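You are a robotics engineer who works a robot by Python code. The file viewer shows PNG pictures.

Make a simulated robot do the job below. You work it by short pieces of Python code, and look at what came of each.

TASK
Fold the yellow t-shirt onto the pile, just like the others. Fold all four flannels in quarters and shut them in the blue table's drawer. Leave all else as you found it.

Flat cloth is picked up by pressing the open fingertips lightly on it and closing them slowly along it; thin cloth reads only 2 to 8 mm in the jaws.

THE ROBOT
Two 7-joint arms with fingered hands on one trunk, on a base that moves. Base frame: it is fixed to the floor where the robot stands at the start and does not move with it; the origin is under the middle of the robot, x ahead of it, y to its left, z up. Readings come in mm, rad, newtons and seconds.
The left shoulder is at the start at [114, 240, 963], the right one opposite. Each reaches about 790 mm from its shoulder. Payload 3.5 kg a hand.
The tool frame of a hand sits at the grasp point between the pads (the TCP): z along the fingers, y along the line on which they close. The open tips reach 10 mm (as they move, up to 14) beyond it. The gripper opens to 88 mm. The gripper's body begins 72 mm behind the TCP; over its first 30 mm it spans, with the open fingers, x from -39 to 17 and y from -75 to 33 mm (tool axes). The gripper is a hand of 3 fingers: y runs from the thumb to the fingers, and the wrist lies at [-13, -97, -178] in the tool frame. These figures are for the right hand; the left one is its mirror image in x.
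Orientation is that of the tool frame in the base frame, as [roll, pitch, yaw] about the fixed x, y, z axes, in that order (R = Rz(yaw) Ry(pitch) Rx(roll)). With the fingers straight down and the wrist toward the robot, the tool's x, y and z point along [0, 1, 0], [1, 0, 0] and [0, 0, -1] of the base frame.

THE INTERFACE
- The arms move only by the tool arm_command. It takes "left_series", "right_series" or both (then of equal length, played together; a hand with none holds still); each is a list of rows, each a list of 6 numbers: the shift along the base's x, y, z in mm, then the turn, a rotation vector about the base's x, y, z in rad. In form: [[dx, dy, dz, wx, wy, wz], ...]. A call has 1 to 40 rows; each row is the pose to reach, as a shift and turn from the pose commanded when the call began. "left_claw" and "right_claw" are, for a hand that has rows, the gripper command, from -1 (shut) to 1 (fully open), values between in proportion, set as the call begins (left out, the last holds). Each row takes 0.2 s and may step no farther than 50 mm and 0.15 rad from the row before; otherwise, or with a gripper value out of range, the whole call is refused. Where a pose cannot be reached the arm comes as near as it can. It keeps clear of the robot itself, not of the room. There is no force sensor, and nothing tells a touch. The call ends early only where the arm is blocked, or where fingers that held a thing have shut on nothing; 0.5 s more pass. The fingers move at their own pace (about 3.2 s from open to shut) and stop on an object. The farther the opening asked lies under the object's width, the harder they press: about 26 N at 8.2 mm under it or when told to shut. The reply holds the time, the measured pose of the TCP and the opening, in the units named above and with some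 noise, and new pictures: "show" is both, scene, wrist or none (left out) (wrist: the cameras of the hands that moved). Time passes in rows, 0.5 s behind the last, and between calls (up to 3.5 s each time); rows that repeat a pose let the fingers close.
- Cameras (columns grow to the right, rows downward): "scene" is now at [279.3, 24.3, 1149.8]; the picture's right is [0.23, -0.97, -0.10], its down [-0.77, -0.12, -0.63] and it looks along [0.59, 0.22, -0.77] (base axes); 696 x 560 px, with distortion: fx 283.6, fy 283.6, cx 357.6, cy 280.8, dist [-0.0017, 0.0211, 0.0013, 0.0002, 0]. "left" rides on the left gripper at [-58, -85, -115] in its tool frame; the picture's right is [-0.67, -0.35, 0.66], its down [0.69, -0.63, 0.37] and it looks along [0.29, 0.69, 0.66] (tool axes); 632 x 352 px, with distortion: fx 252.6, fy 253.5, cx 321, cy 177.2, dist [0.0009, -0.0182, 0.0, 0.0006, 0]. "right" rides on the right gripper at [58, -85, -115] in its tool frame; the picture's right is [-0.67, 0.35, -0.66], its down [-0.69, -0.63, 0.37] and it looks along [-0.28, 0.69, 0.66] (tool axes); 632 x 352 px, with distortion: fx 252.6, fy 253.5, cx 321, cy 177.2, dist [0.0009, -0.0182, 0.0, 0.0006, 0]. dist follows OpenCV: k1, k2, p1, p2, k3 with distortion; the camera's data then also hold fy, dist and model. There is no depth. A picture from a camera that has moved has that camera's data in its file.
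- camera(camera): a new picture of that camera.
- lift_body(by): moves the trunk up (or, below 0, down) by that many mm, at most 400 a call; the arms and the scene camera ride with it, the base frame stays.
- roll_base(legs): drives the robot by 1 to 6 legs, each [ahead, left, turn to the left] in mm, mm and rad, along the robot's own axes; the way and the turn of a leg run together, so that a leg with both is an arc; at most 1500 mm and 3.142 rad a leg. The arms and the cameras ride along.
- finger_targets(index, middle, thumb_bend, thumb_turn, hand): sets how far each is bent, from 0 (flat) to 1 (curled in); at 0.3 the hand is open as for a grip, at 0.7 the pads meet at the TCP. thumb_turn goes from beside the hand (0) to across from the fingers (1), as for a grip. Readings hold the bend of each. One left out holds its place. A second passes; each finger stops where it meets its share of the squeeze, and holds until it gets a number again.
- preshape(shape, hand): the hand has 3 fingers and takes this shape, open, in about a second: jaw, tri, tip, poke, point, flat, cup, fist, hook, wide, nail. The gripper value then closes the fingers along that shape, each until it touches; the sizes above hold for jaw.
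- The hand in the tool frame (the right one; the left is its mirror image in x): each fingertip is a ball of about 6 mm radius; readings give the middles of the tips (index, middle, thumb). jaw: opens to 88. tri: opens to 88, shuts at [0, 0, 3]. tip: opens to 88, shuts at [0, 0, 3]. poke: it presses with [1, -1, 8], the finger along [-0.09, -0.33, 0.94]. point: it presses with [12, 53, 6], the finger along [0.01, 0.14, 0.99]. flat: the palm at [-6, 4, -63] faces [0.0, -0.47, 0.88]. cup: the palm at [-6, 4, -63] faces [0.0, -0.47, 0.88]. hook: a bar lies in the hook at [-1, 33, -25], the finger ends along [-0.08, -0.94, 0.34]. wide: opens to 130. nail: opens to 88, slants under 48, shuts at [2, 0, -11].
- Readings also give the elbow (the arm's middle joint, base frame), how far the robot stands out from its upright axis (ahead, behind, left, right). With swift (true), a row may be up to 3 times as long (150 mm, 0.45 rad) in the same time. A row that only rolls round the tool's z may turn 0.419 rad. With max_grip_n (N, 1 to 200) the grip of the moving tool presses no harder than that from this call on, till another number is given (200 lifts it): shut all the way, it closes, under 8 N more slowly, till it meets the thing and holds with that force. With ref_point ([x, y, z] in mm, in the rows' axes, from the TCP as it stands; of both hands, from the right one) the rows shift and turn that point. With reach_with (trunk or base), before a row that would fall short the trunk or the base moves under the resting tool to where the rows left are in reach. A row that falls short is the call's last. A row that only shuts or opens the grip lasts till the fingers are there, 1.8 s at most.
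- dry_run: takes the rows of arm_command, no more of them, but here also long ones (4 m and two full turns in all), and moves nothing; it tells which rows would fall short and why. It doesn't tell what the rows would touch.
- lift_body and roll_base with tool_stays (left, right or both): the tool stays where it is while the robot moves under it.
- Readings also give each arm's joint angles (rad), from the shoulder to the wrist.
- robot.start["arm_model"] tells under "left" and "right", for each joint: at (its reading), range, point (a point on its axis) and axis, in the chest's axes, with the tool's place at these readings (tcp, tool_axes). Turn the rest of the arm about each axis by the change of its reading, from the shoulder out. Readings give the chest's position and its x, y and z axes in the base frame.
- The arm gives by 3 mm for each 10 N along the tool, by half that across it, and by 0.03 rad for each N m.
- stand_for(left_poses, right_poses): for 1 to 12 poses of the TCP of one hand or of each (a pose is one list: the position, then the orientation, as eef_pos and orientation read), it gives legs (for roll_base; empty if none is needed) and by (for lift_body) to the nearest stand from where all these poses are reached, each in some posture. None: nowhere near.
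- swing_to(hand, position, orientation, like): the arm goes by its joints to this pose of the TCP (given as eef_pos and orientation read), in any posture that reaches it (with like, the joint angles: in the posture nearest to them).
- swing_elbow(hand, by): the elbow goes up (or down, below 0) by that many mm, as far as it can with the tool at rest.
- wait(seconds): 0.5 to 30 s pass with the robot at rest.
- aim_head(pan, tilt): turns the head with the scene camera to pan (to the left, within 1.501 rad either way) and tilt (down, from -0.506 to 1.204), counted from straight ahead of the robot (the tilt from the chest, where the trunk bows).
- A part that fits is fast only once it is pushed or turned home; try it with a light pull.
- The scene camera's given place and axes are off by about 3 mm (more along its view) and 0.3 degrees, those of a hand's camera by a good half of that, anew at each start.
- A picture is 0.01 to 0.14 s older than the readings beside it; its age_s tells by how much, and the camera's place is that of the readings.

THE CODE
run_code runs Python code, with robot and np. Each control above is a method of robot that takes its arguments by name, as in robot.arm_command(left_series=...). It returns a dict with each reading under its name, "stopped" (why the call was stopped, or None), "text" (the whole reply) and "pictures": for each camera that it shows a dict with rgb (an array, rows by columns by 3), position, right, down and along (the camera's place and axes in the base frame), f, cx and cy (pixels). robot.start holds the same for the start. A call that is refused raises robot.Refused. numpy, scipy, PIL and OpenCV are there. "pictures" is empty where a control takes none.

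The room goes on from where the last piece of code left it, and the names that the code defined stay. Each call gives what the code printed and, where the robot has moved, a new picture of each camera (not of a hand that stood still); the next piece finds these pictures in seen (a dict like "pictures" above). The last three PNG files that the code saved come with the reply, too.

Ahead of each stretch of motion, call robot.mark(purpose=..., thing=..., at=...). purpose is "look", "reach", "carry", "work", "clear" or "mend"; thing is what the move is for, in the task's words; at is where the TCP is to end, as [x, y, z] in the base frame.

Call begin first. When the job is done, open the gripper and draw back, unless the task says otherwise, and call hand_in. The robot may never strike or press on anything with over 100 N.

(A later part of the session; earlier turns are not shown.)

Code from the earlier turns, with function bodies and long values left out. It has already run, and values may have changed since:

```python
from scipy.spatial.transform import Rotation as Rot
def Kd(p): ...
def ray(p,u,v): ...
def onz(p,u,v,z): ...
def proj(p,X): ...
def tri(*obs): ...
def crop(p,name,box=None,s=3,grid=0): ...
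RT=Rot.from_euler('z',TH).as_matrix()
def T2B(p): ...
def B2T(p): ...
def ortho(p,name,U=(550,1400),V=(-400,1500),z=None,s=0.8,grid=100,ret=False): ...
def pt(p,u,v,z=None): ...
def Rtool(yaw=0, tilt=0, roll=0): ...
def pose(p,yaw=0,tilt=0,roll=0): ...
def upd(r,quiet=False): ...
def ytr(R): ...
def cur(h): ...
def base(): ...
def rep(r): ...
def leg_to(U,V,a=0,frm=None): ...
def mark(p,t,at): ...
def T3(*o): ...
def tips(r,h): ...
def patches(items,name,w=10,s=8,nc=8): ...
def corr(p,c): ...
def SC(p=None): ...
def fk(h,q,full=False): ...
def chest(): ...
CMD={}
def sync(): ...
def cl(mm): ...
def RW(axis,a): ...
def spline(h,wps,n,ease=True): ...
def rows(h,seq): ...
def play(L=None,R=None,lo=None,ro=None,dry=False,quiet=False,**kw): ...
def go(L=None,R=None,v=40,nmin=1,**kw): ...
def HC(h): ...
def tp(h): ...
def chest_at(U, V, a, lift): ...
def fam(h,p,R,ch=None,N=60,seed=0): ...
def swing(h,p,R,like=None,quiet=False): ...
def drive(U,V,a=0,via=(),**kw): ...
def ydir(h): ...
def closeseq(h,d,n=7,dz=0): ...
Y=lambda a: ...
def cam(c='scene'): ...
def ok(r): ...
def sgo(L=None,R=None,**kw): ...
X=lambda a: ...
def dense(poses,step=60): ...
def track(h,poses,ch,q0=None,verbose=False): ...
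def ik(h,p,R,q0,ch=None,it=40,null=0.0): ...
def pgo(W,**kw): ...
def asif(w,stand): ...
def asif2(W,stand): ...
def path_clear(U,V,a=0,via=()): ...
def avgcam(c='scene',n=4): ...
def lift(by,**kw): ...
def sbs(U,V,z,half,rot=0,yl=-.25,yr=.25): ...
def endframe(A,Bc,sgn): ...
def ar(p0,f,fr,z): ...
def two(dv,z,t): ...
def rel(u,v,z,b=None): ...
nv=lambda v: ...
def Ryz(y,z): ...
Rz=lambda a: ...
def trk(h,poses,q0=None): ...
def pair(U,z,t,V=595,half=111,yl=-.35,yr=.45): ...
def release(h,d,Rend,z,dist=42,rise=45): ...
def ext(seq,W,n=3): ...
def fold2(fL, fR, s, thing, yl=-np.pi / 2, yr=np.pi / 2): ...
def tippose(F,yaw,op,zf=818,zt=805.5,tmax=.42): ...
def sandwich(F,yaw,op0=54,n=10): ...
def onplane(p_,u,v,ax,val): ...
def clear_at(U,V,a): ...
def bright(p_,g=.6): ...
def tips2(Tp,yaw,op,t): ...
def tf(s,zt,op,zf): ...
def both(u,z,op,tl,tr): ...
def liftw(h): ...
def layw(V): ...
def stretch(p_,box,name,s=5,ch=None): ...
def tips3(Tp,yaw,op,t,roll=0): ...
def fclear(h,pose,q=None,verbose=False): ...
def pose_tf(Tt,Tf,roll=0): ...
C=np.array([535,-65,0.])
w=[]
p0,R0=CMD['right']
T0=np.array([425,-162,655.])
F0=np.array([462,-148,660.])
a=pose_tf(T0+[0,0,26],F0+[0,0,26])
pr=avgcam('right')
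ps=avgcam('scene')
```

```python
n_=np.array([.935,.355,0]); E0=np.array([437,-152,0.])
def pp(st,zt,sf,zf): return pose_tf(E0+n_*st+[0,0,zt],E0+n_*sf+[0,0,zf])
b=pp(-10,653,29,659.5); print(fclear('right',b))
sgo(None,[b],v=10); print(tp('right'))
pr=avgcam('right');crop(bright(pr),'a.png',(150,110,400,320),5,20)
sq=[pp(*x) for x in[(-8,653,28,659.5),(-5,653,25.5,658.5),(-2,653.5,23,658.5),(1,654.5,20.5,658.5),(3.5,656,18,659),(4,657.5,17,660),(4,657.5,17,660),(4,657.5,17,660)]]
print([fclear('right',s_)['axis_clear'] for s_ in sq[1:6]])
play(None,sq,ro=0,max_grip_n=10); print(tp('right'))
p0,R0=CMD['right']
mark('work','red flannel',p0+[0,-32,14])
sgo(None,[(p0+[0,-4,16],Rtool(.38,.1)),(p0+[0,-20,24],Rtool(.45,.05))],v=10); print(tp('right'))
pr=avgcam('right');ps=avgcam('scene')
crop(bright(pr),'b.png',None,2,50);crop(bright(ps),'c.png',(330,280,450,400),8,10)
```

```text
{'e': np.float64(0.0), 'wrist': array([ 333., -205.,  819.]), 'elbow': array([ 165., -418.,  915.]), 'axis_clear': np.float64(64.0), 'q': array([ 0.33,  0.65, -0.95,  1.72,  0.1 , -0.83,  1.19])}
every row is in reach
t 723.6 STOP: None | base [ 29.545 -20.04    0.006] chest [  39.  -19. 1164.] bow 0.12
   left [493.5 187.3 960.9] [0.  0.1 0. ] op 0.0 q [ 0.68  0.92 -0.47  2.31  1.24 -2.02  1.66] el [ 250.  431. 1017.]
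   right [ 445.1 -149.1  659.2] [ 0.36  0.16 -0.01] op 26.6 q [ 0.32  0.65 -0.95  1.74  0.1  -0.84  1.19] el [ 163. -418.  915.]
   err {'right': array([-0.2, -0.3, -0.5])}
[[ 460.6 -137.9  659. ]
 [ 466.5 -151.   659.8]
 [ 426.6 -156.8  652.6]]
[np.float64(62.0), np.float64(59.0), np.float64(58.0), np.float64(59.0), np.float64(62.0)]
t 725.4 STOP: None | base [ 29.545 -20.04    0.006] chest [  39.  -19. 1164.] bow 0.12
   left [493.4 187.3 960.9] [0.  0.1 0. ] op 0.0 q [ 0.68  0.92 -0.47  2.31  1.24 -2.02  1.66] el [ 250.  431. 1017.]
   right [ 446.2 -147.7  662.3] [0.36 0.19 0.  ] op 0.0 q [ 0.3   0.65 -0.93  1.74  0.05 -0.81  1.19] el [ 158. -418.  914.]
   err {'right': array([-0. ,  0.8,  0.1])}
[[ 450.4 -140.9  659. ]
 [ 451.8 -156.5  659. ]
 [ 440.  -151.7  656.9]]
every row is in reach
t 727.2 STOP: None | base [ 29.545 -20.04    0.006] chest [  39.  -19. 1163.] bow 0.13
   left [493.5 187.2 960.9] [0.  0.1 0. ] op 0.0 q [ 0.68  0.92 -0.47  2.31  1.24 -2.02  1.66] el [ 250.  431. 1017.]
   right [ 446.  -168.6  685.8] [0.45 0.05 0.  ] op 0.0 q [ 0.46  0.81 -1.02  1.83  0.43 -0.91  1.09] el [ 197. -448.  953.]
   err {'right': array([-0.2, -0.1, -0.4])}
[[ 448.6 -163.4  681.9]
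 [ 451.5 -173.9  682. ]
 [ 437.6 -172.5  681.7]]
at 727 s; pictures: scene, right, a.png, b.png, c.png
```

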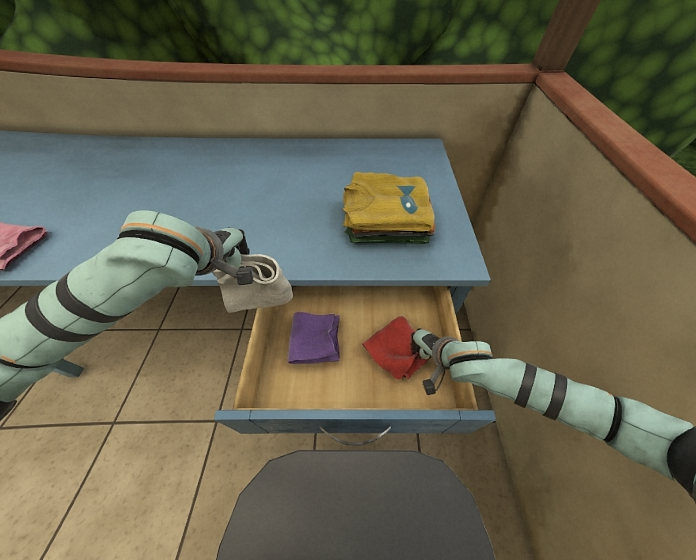

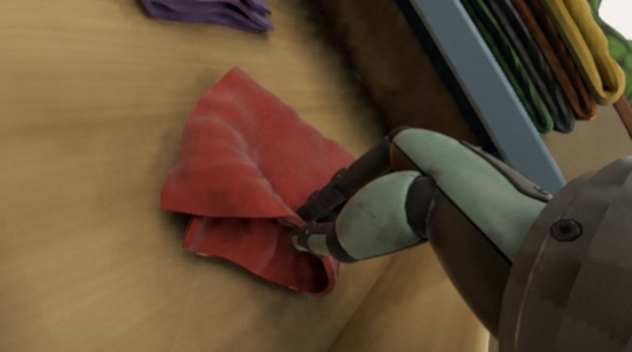

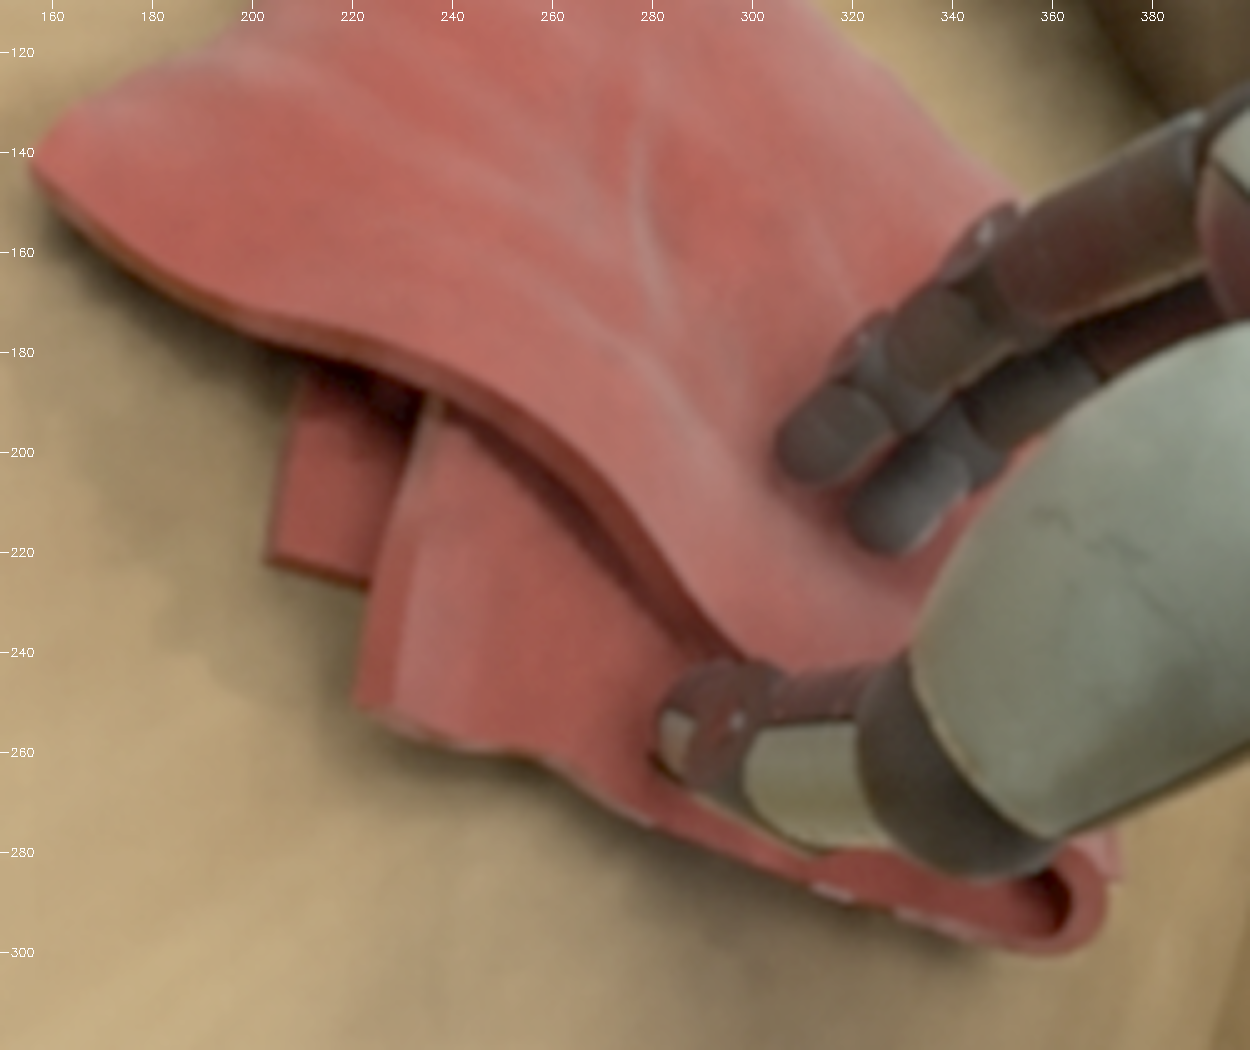

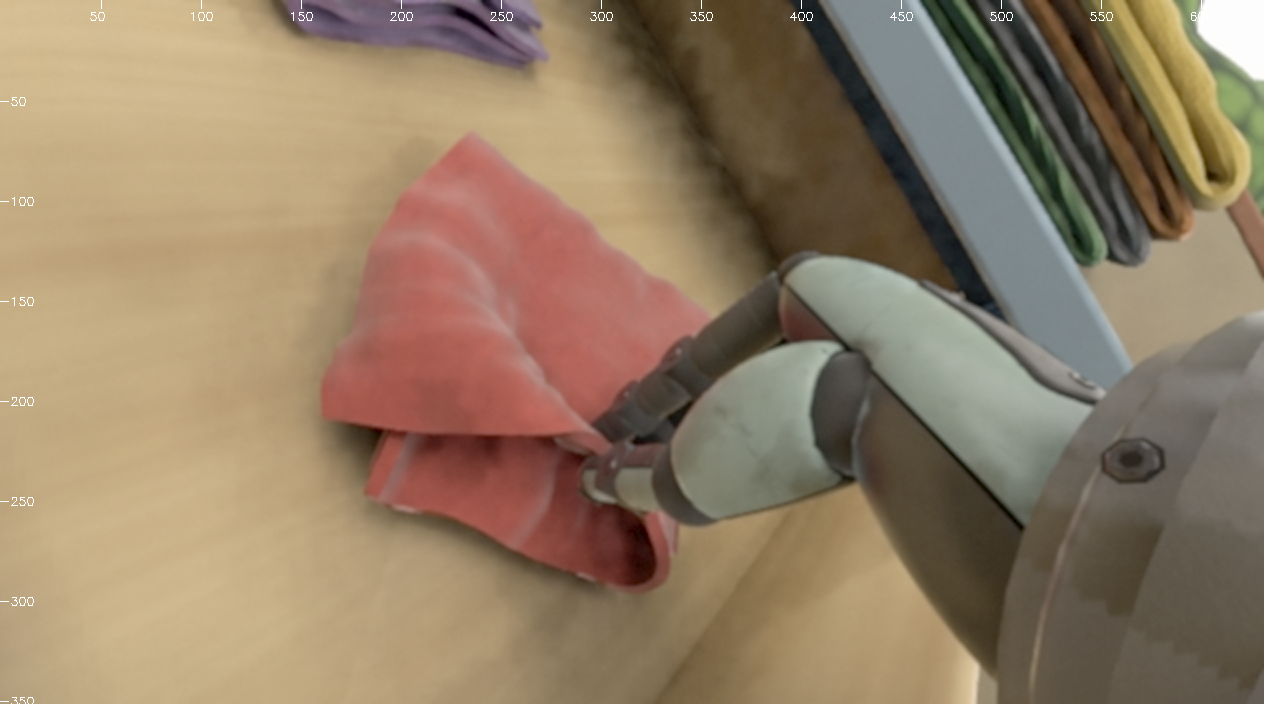

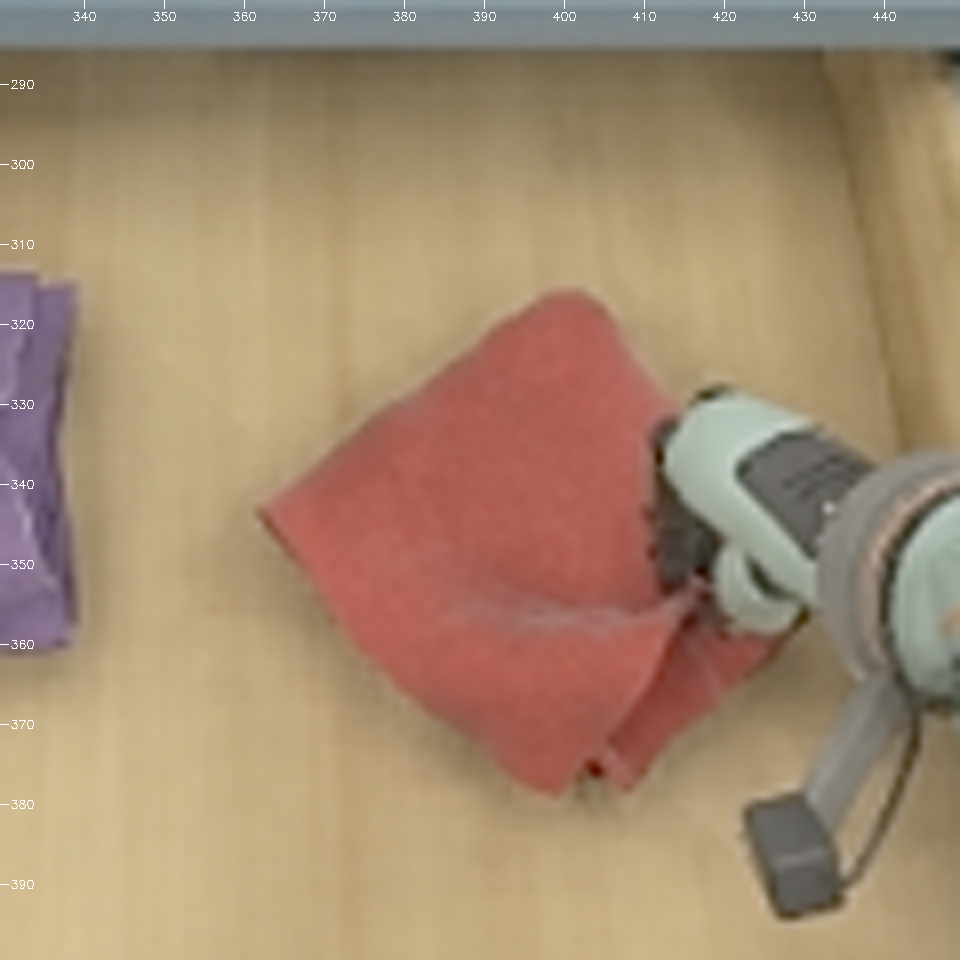

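```python
sgo(None,[(np.array([442,-178,676.]),Rtool(.52,.12)),(np.array([437,-181,662.]),Rtool(.55,.17))],v=10)
p0,R0=CMD['right']
mark('clear','red flannel',p0+[0,0,25])
play(None,[(p0,R0)],ro=24)
sgo(None,[(p0+[-5,-3,16],R0),(np.array([455,-160,692.]),Rtool(.45,.05))],v=14,ro=55)
pr=avgcam('right');ps=avgcam('scene')
crop(bright(pr),'b.png',None,2,50);crop(bright(ps),'c.png',(330,280,450,400),8,10)
ortho(bright(pr),'a.png',U=(360,620),V=(-260,0),z=650,s=4,grid=20); print(B2T(pr['position']),tp('right'))
```

```text
every row is in reach
t 729.0 STOP: None | base [ 29.545 -20.04    0.006] chest [  40.  -19. 1163.] bow 0.13
   left [493.8 187.3 960.8] [0.  0.1 0. ] op 0.0 q [ 0.68  0.92 -0.47  2.31  1.24 -2.02  1.66] el [ 250.  431. 1017.]
   right [ 436.9 -180.7  662.3] [0.55 0.16 0.01] op 0.0 q [ 0.37  0.83 -1.01  1.76  0.21 -0.6   1.  ] el [ 174. -457.  950.]
   err {'right': array([-0.1,  0.3,  0.3])}
t 730.0 STOP: None | base [ 29.545 -20.04    0.006] chest [  39.  -19. 1163.] bow 0.13
   left [493.5 187.2 960.9] [0.  0.1 0. ] op 0.0 q [ 0.68  0.92 -0.47  2.31  1.24 -2.02  1.66] el [ 250.  431. 1017.]
   right [ 436.8 -180.8  662.1] [0.55 0.15 0.01] op 25.2 q [ 0.38  0.83 -1.02  1.76  0.22 -0.6   1.  ] el [ 174. -457.  950.]
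   err {'right': array([-0.2,  0.2,  0.1])}
every row is in reach
t 731.6 STOP: None | base [ 29.545 -20.04    0.006] chest [  40.  -19. 1163.] bow 0.13
   left [493.6 187.3 960.9] [0.  0.1 0. ] op 0.0 q [ 0.68  0.92 -0.47  2.31  1.24 -2.02  1.66] el [ 250.  431. 1017.]
   right [ 455.5 -159.9  691.5] [0.45 0.05 0.  ] op 54.0 q [ 0.48  0.78 -1.    1.82  0.46 -0.94  1.07] el [ 204. -441.  950.]
   err {'right': array([ 0.5,  0.1, -0.5])}
[ 350.044 -147.128  801.491] [[ 483.  -140.9  689.7]
 [ 489.4 -154.5  690.1]
 [ 425.1 -174.1  688.2]]
at 732 s; pictures: scene, right, b.png, c.png, a.png
```

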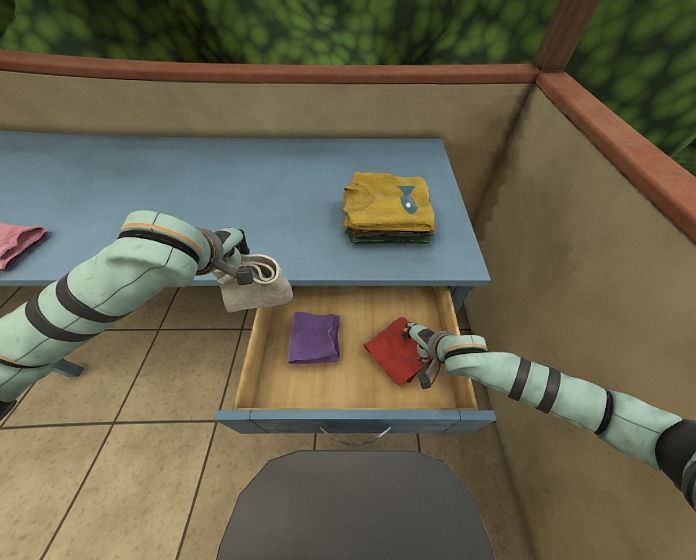

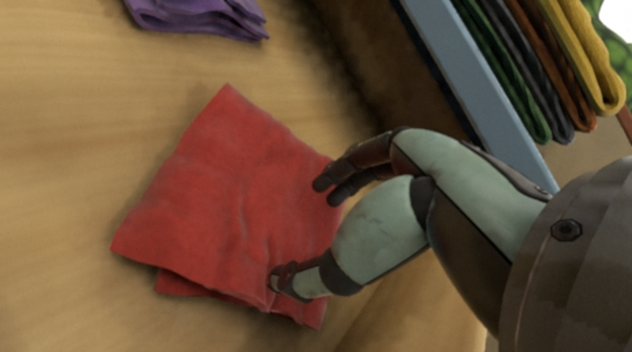

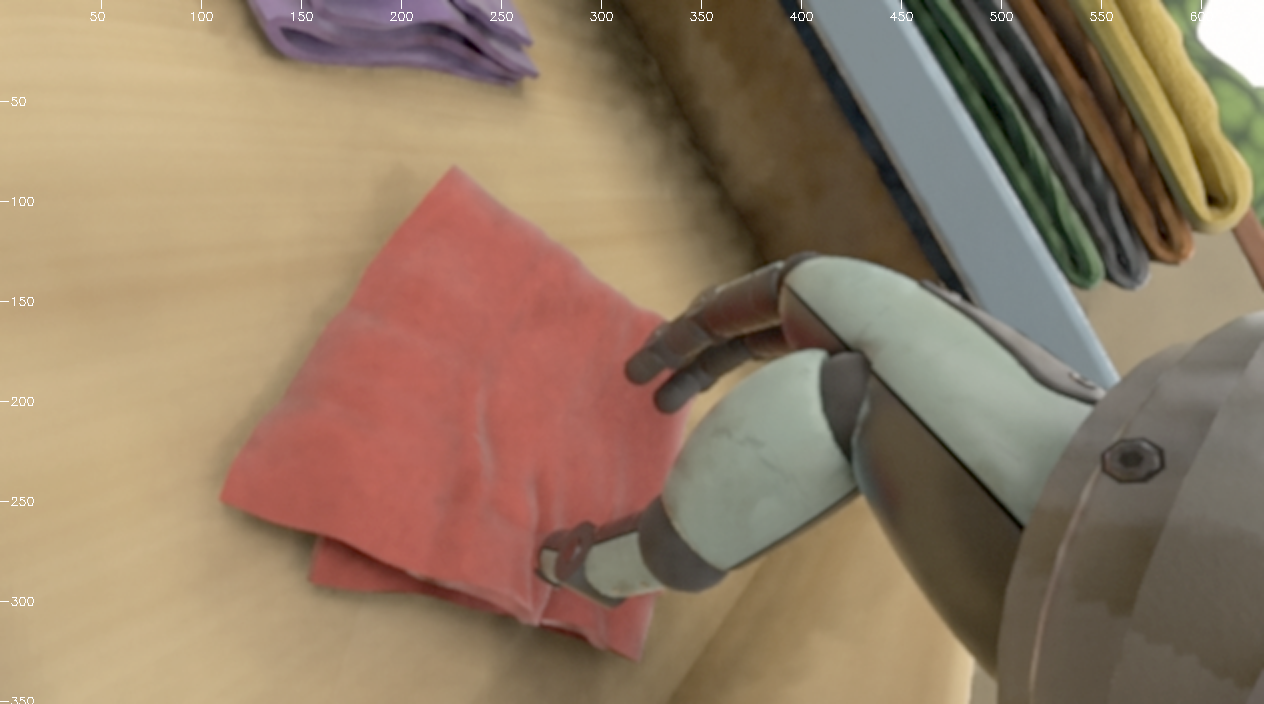

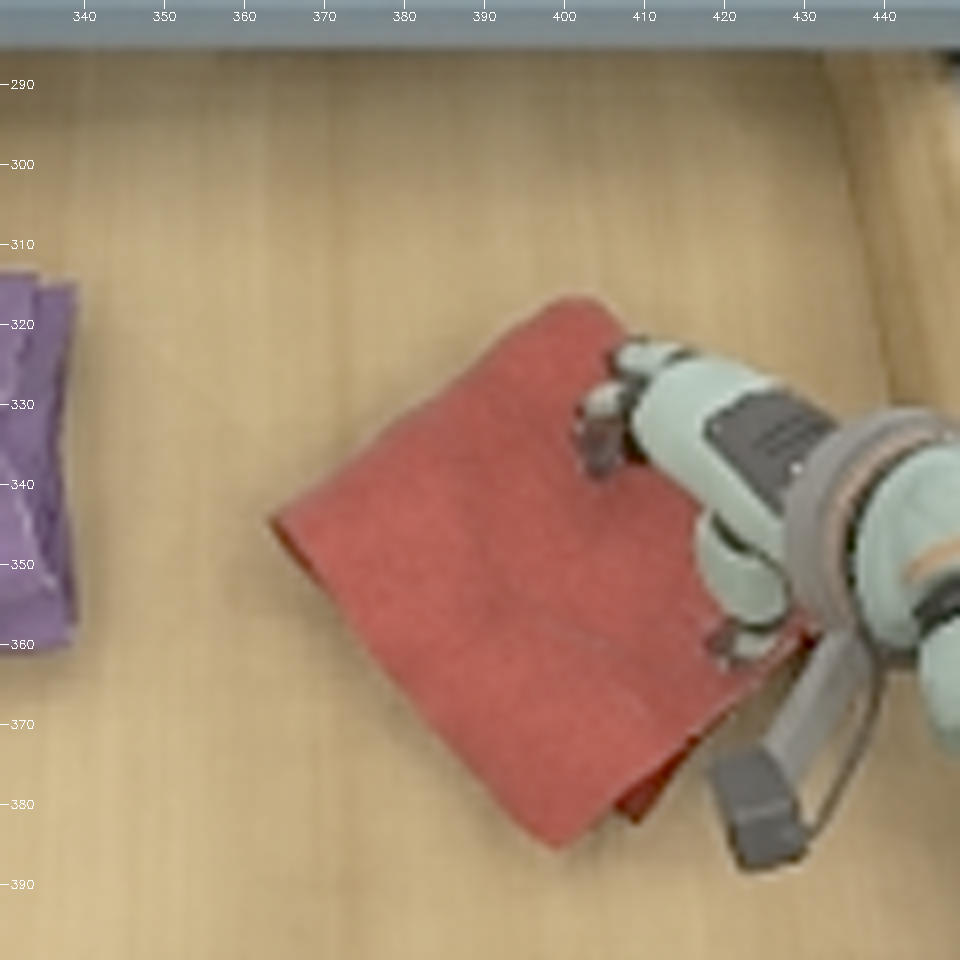

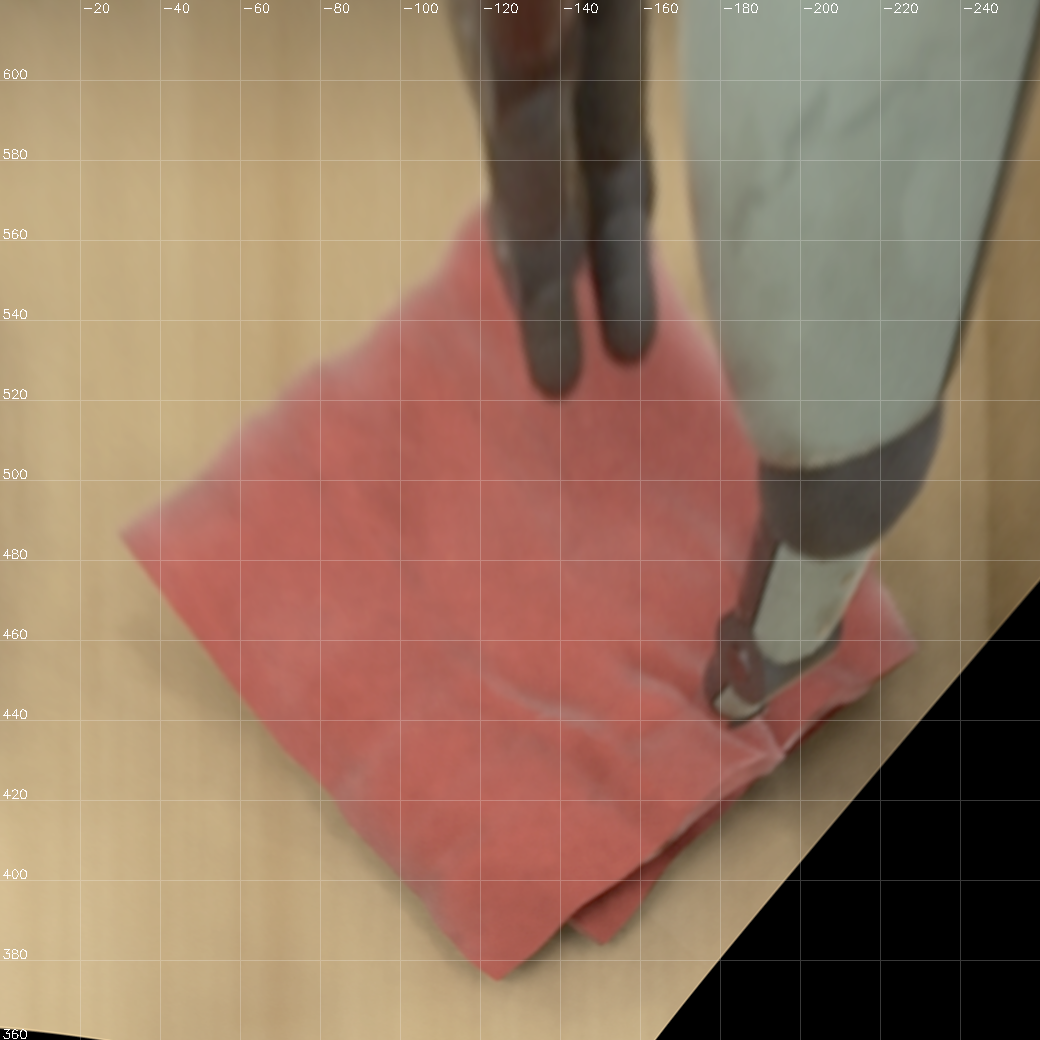

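```python
mark('carry','red flannel',[562,-170,657])
sgo(None,[(np.array([463,-142,676.]),Rtool(.64,.02)),(np.array([464,-140,657.]),Rtool(.66,.02))],v=18); print(tp('right'))
sgo(None,[(np.array([513,-150,657.]),Rtool(.3,.02)),(np.array([562,-168,657.]),Rtool(-.03,.02))],v=22); print(tp('right'))
mark('clear','red flannel',[500,-200,720])
sgo(None,[(np.array([557,-168,674.]),Rtool(-.03,.08)),(np.array([520,-180,700.]),Rtool(0,.1))],v=16)
pr=avgcam('right');ps=avgcam('scene')
crop(bright(pr),'b.png',None,2,50);crop(bright(ps),'c.png',(230,260,510,430),4,20)
ortho(bright(pr),'a.png',U=(440,700),V=(-280,-40),z=650,s=4,grid=20)
```

```text
every row is in reach
t 733.2 STOP: None | base [ 29.545 -20.04    0.006] chest [  39.  -19. 1164.] bow 0.12
   left [493.4 187.3 961. ] [0.  0.1 0. ] op 0.0 q [ 0.68  0.92 -0.47  2.31  1.24 -2.02  1.66] el [ 249.  431. 1018.]
   right [ 464.5 -139.9  657.4] [0.66 0.02 0.  ] op 53.6 q [ 0.63  0.74 -1.18  1.61  0.56 -0.7   0.83] el [ 242. -423.  960.]
   err {'right': array([0.5, 0.1, 0.4])}
[[ 487.5 -115.7  654.7]
 [ 496.6 -127.7  655. ]
 [ 437.6 -160.1  655. ]]
every row is in reach
t 736.0 STOP: None | base [ 29.545 -20.04    0.006] chest [  39.  -19. 1164.] bow 0.12
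   left [493.4 187.7 960.9] [0.  0.1 0. ] op 0.0 q [ 0.68  0.92 -0.47  2.31  1.24 -2.02  1.66] el [ 249.  431. 1018.]
   right [ 562.9 -167.6  657.4] [-0.03  0.02  0.  ] op 35.6 q [ 0.6   0.44 -0.83  1.31  0.37 -1.07  1.32] el [ 246. -349.  921.]
   err {'right': array([0.9, 0.4, 0.4])}
[[ 584.9 -163.1  654.8]
 [ 586.  -177.3  654.9]
 [ 539.4 -165.5  654.4]]
every row is in reach
t 737.6 STOP: None | base [ 29.545 -20.04    0.006] chest [  39.  -19. 1164.] bow 0.13
   left [493.5 187.3 960.9] [0.  0.1 0. ] op 0.0 q [ 0.68  0.92 -0.47  2.31  1.24 -2.02  1.66] el [ 249.  431. 1017.]
   right [ 520.5 -179.8  700. ] [-0.    0.09  0.  ] op 54.7 q [ 0.46  0.58 -0.8   1.67  0.34 -1.22  1.39] el [ 206. -394.  918.]
   err {'right': array([0.5, 0.2, 0. ])}
at 738 s; pictures: scene, right, b.png, c.png, a.png
```

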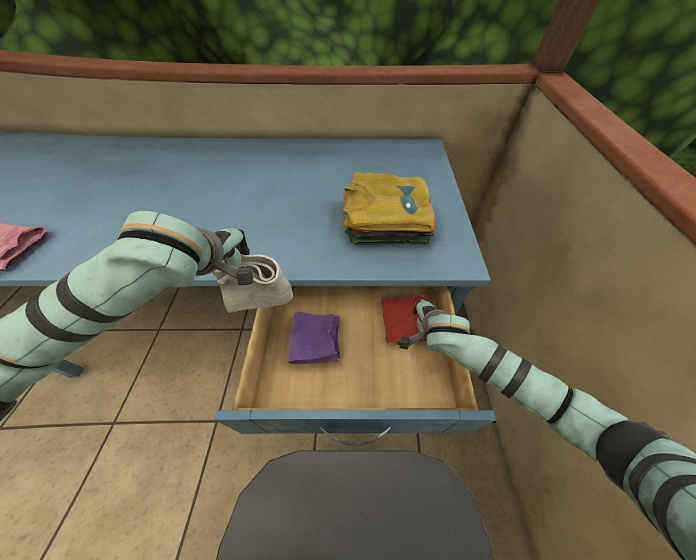

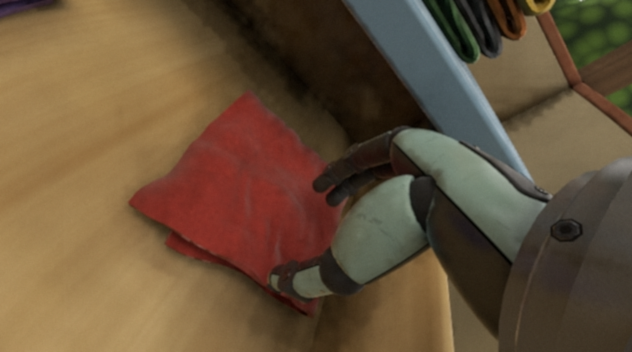

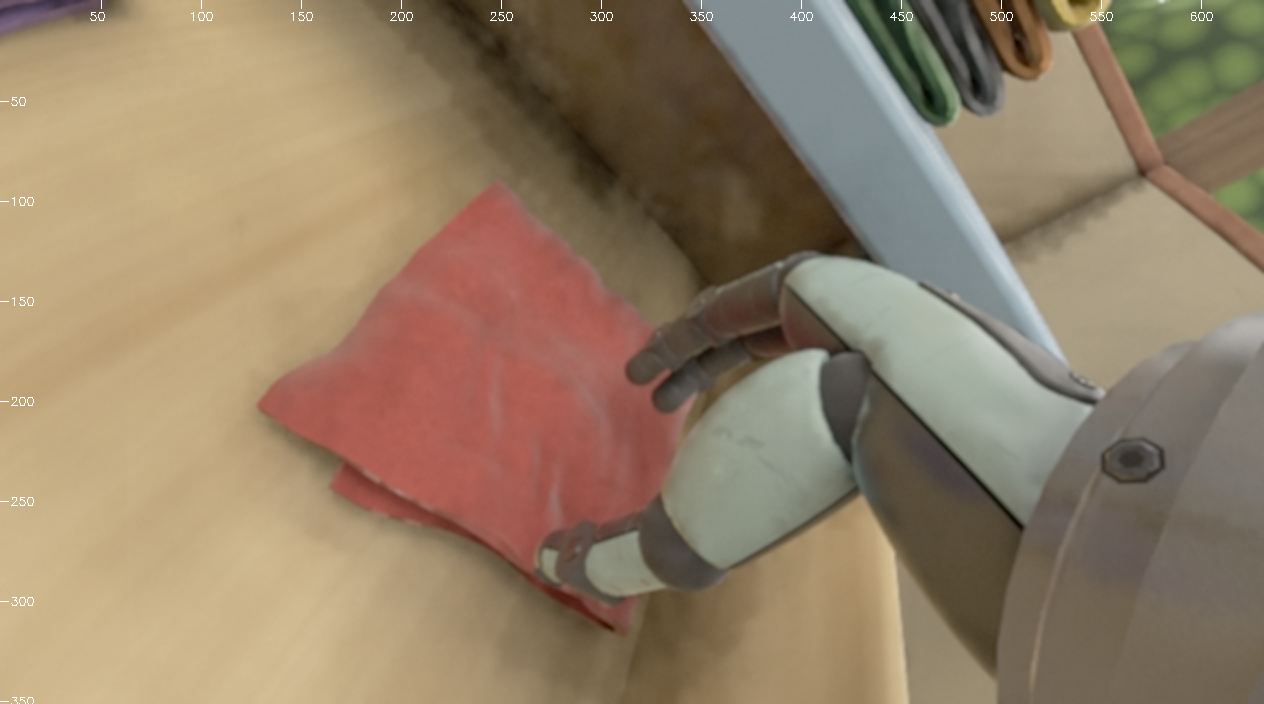

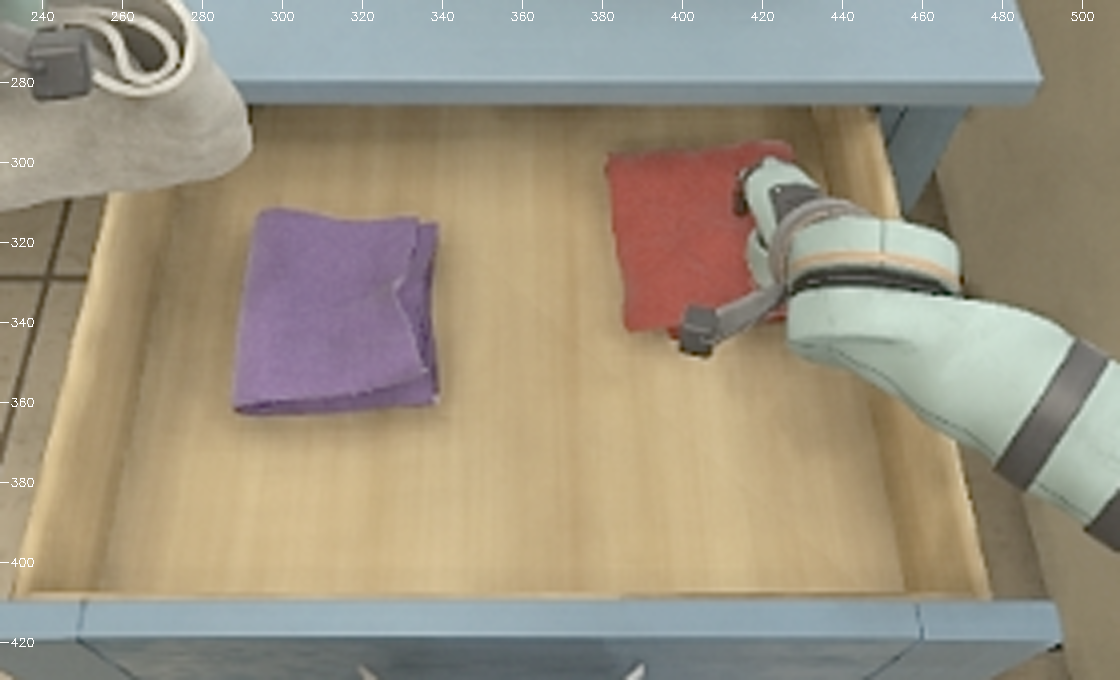

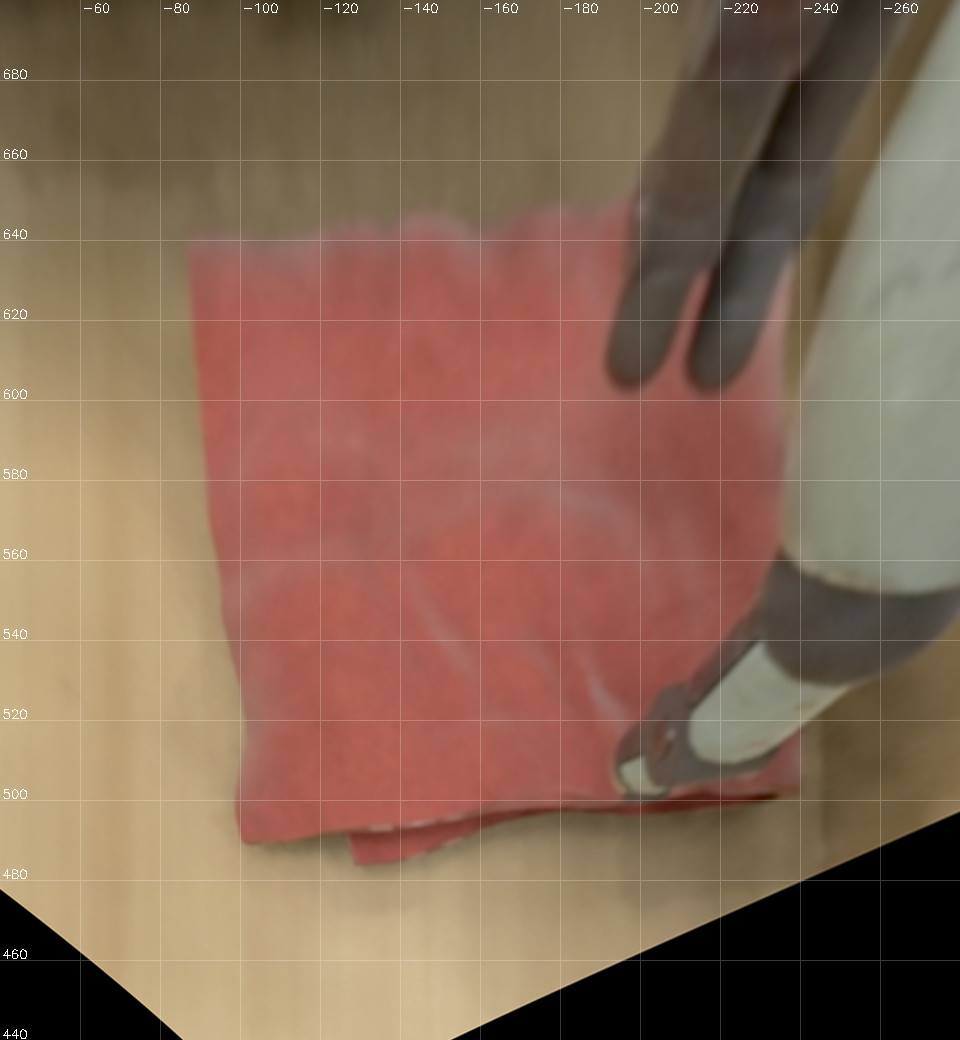

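```python
H=np.pi/2; UG=388
Rw=[(np.array([495,-205,800.]),Rtool(0,.1)),(np.array([500,-300,900.]),Rtool(0,.2)),(np.array([510,-370,930.]),Rtool(0,.3))]
Lw=[(np.array([465,130,935.]),Rtool(.5,-.1)),(np.array([420,-20,870.]),Rtool(1.15,-.25)),(np.array([UG,-150,800.]),Rtool(H,-.3)),(np.array([UG,-178,760.]),Rtool(H,-.3))]
L2=[(np.array([UG,-170,738.]),Rtool(H,-.4)),(np.array([UG,-120,728.]),Rtool(H,-.65)),(np.array([UG,-65,712.]),Rtool(H,-1.0)),(np.array([UG,-25,688.]),Rtool(H,-1.25)),(np.array([UG,-10,670.]),Rtool(H,-1.35))]
print(track('right',Rw,chest(),verbose=True))
print(track('left',Lw+L2,chest(),verbose=True))
n=22
sl=spline('left',Lw,n); sr=spline('right',Rw,14); sr+= [sr[-1]]*(n-14)
sv=CMD['left']; CMD['left']=Lw[-1]; s2=spline('left',L2,14); CMD['left']=sv
r=play(sl+s2,sr+[sr[-1]]*14,dry=True)
```

```text
right [ 495. -205.  800.] 0.0 [ 0.42  0.72 -0.65  2.04  0.61 -1.54  1.41] [ 194. -434.  939.]
   right [ 500. -300.  900.] 0.0 [ 0.34  1.07 -0.37  2.23  0.85 -1.44  1.33] [ 166. -511. 1014.]
   right [ 510. -370.  930.] 0.0 [ 0.16  1.25 -0.17  2.18  0.85 -1.11  1.18] [ 126. -542. 1059.]
  0.0/0.28
   left [465. 130. 935.] 0.0 [ 1.07  0.83 -0.93  2.18  1.78 -2.55  2.81] [ 328.  379. 1067.]
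   left [420. -20. 870.] 0.0 [ 2.34  0.08 -2.32  1.75  2.34 -0.92  2.98] [ 331.   73. 1314.]
   left [ 388. -150.  800.] 44.9 [ 2.2  -0.29 -2.39  1.28  2.84 -0.92  2.98] [ 306.   -0. 1227.]
   left [ 388. -178.  760.] 51.3 [ 2.01 -0.38 -2.43  1.02  2.84 -1.04  2.98] [ 306.   -4. 1170.]
   left [ 388. -170.  738.] 29.9 [ 1.99 -0.38 -2.47  1.05  2.84 -0.91  2.98] [ 308.   -2. 1164.]
   left [ 388. -120.  728.] 0.0 [ 2.04 -0.27 -2.51  1.41  2.63 -0.38  2.95] [ 327.   18. 1190.]
   left [388. -65. 712.] 0.2 [ 1.82  0.05 -2.55  1.64  2.68  0.18  2.25] [ 381.  113. 1165.]
   left [388. -25. 688.] 0.1 [ 1.45  0.43 -2.32  1.6   2.27  0.18  2.11] [ 384.  250. 1089.]
   left [388. -10. 670.] 0.1 [ 1.14  0.6  -2.    1.51  2.07 -0.05  2.07] [ 341.  318. 1028.]
 51.3/0.02
left hand would fall short: row 14, 15, 16, 17, 18, 19, 20, 21, 22, 23, 24, 25, 26, 27, 28, 29, 30, 31, 32, 33, 34, 35, 36 (row 14: the arm would meet the robot's body; short by 23.0 mm and 0.087 rad; another posture of the arm reaches the last pose; with reach_with the robot looks for a place from which the rows are in reach)
at 738 s; pictures: scene
```

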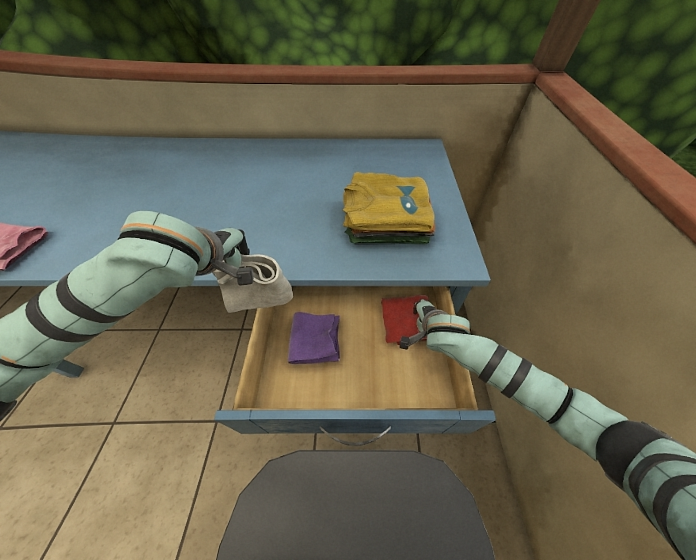

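```python
H=-np.pi/2; UG=408
Rw=[(np.array([495,-205,800.]),Rtool(0,.1)),(np.array([510,-270,900.]),Rtool(-.2,.2)),(np.array([530,-330,930.]),Rtool(-.4,.3))]
Lw=[(np.array([470,110,930.]),Rtool(-.5,.1)),(np.array([430,-60,870.]),Rtool(-1.2,.1)),(np.array([UG,-195,800.]),Rtool(H,.15)),(np.array([UG,-216,760.]),Rtool(H,.2))]
L2=[(np.array([UG,-212,740.]),Rtool(H,.25)),(np.array([UG,-175,727.]),Rtool(H,.5)),(np.array([UG,-135,700.]),Rtool(H,.8)),(np.array([UG,-112,674.]),Rtool(H,.98)),(np.array([UG,-70,676.]),Rtool(H,.8))]
print(track('right',Rw,chest(),verbose=True))
print(track('left',Lw+L2,chest(),verbose=True))
for p_,R_ in L2: T=RT.T@R_; print('wrist',(p_+T@[13,-97,-178]).round(0),'cam',(p_+T@[-58,-85,-115]).round(0))
n=22
sl=spline('left',Lw,n); sr=spline('right',Rw,12); sr+= [sr[-1]]*(n-12)
sv=CMD['left']; CMD['left']=Lw[-1]; s2=spline('left',L2,14); CMD['left']=sv
r=play(sl+s2,sr+[sr[-1]]*14,dry=True)
```

```text
right [ 495. -205.  800.] 0.0 [ 0.42  0.72 -0.65  2.04  0.61 -1.54  1.41] [ 194. -434.  939.]
   right [ 510. -270.  900.] 0.0 [ 0.43  0.81 -0.41  2.22  0.8  -1.84  1.57] [ 197. -458.  961.]
   right [ 530. -330.  930.] 0.0 [ 0.42  0.84 -0.3   2.19  0.74 -1.9   1.65] [ 194. -468.  970.]
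  0.0/0.30
   left [470. 110. 930.] 0.0 [ 0.66  0.84 -0.56  2.27  1.17 -1.64  1.12] [249. 413. 995.]
   left [430. -60. 870.] 0.0 [ 0.82  0.49 -0.87  1.96  1.22 -1.35  0.46] [298. 310. 965.]
   left [ 408. -195.  800.] 0.0 [ 0.92  0.11 -1.03  1.41  1.33 -1.07 -0.14] [308. 192. 957.]
   left [ 408. -216.  760.] 0.0 [ 0.87  0.03 -1.04  1.22  1.33 -0.92 -0.35] [292. 169. 945.]
   left [ 408. -212.  740.] 0.0 [ 0.83  0.03 -1.03  1.17  1.38 -0.84 -0.5 ] [282. 173. 935.]
   left [ 408. -175.  727.] 0.0 [ 0.64  0.12 -0.91  1.2   1.75 -0.77 -1.05] [246. 213. 905.]
   left [ 408. -135.  700.] 0.1 [ 0.49  0.04 -0.61  0.92  2.25 -1.12 -1.64] [208. 202. 886.]
   left [ 408. -112.  674.] 0.6 [ 0.71 -0.11 -0.35  0.19  2.59 -1.6  -1.97] [259. 152. 922.]
   left [408. -70. 676.] 29.1 [ 0.81 -0.07 -0.35  0.05  2.52 -1.61 -1.96] [283. 158. 940.]
 29.1/0.02
wrist [421. -74. 888.] cam [ 350. -101.  830.]
wrist [421.  -5. 837.] cam [350. -45. 787.]
wrist [421.  60. 754.] cam [350.   7. 719.]
wrist [421.  90. 693.] cam [350.  31. 667.]
wrist [421. 125. 730.] cam [350.  72. 695.]
every row is in reach
at 738 s; pictures: scene
```

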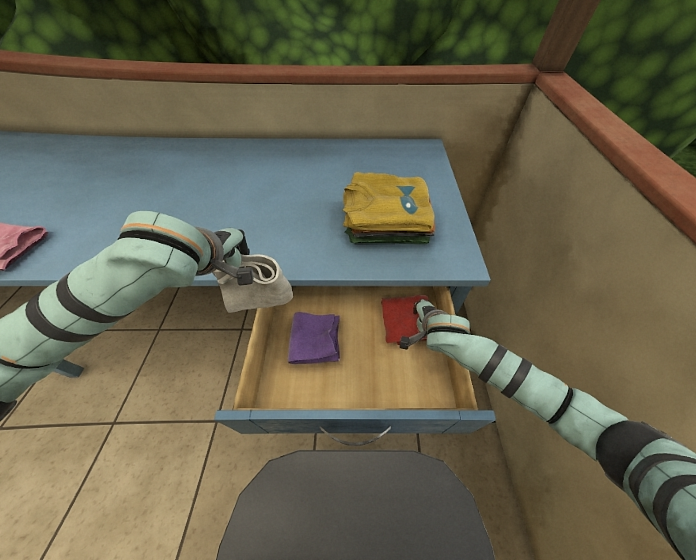

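```python
UG=403
Lw=[(np.array([470,110,930.]),Rtool(-.5,.1)),(np.array([428,-60,870.]),Rtool(-1.2,.15)),(np.array([UG,-185,800.]),Rtool(H,.2)),(np.array([UG,-208,756.]),Rtool(H,.25))]
n=22
sl=[CMD['left']]*2+spline('left',Lw,n); sr=spline('right',Rw,12); sr+= [sr[-1]]*(n-10)
mark('carry','grey flannel',[UG,-110,672])
if ok(play(sl,sr,dry=True)): play(sl,sr)
pl=avgcam('left');ps=avgcam('scene')
crop(bright(pl),'b.png',None,2,50);crop(bright(ps),'c.png',(230,260,510,430),4,20)
```

```text
every row is in reach
t 743.5 STOP: None | base [ 29.545 -20.04    0.006] chest [  40.  -21. 1164.] bow 0.13
   left [ 403.7 -208.   756. ] [-1.57  0.25 -0.  ] op 0.0 q [ 0.81  0.06 -1.01  1.28  1.32 -0.91 -0.4 ] el [281. 184. 932.]
   right [ 530.6 -330.1  929.9] [-0.4   0.3   0.01] op 54.7 q [ 0.41  0.85 -0.3   2.2   0.75 -1.91  1.67] el [ 194. -470.  973.]
   err {'left': array([ 0.7, -0. , -0. ]), 'right': array([ 0.6, -0.1, -0.1])}
at 744 s; pictures: scene, right, left, b.png, c.png
```

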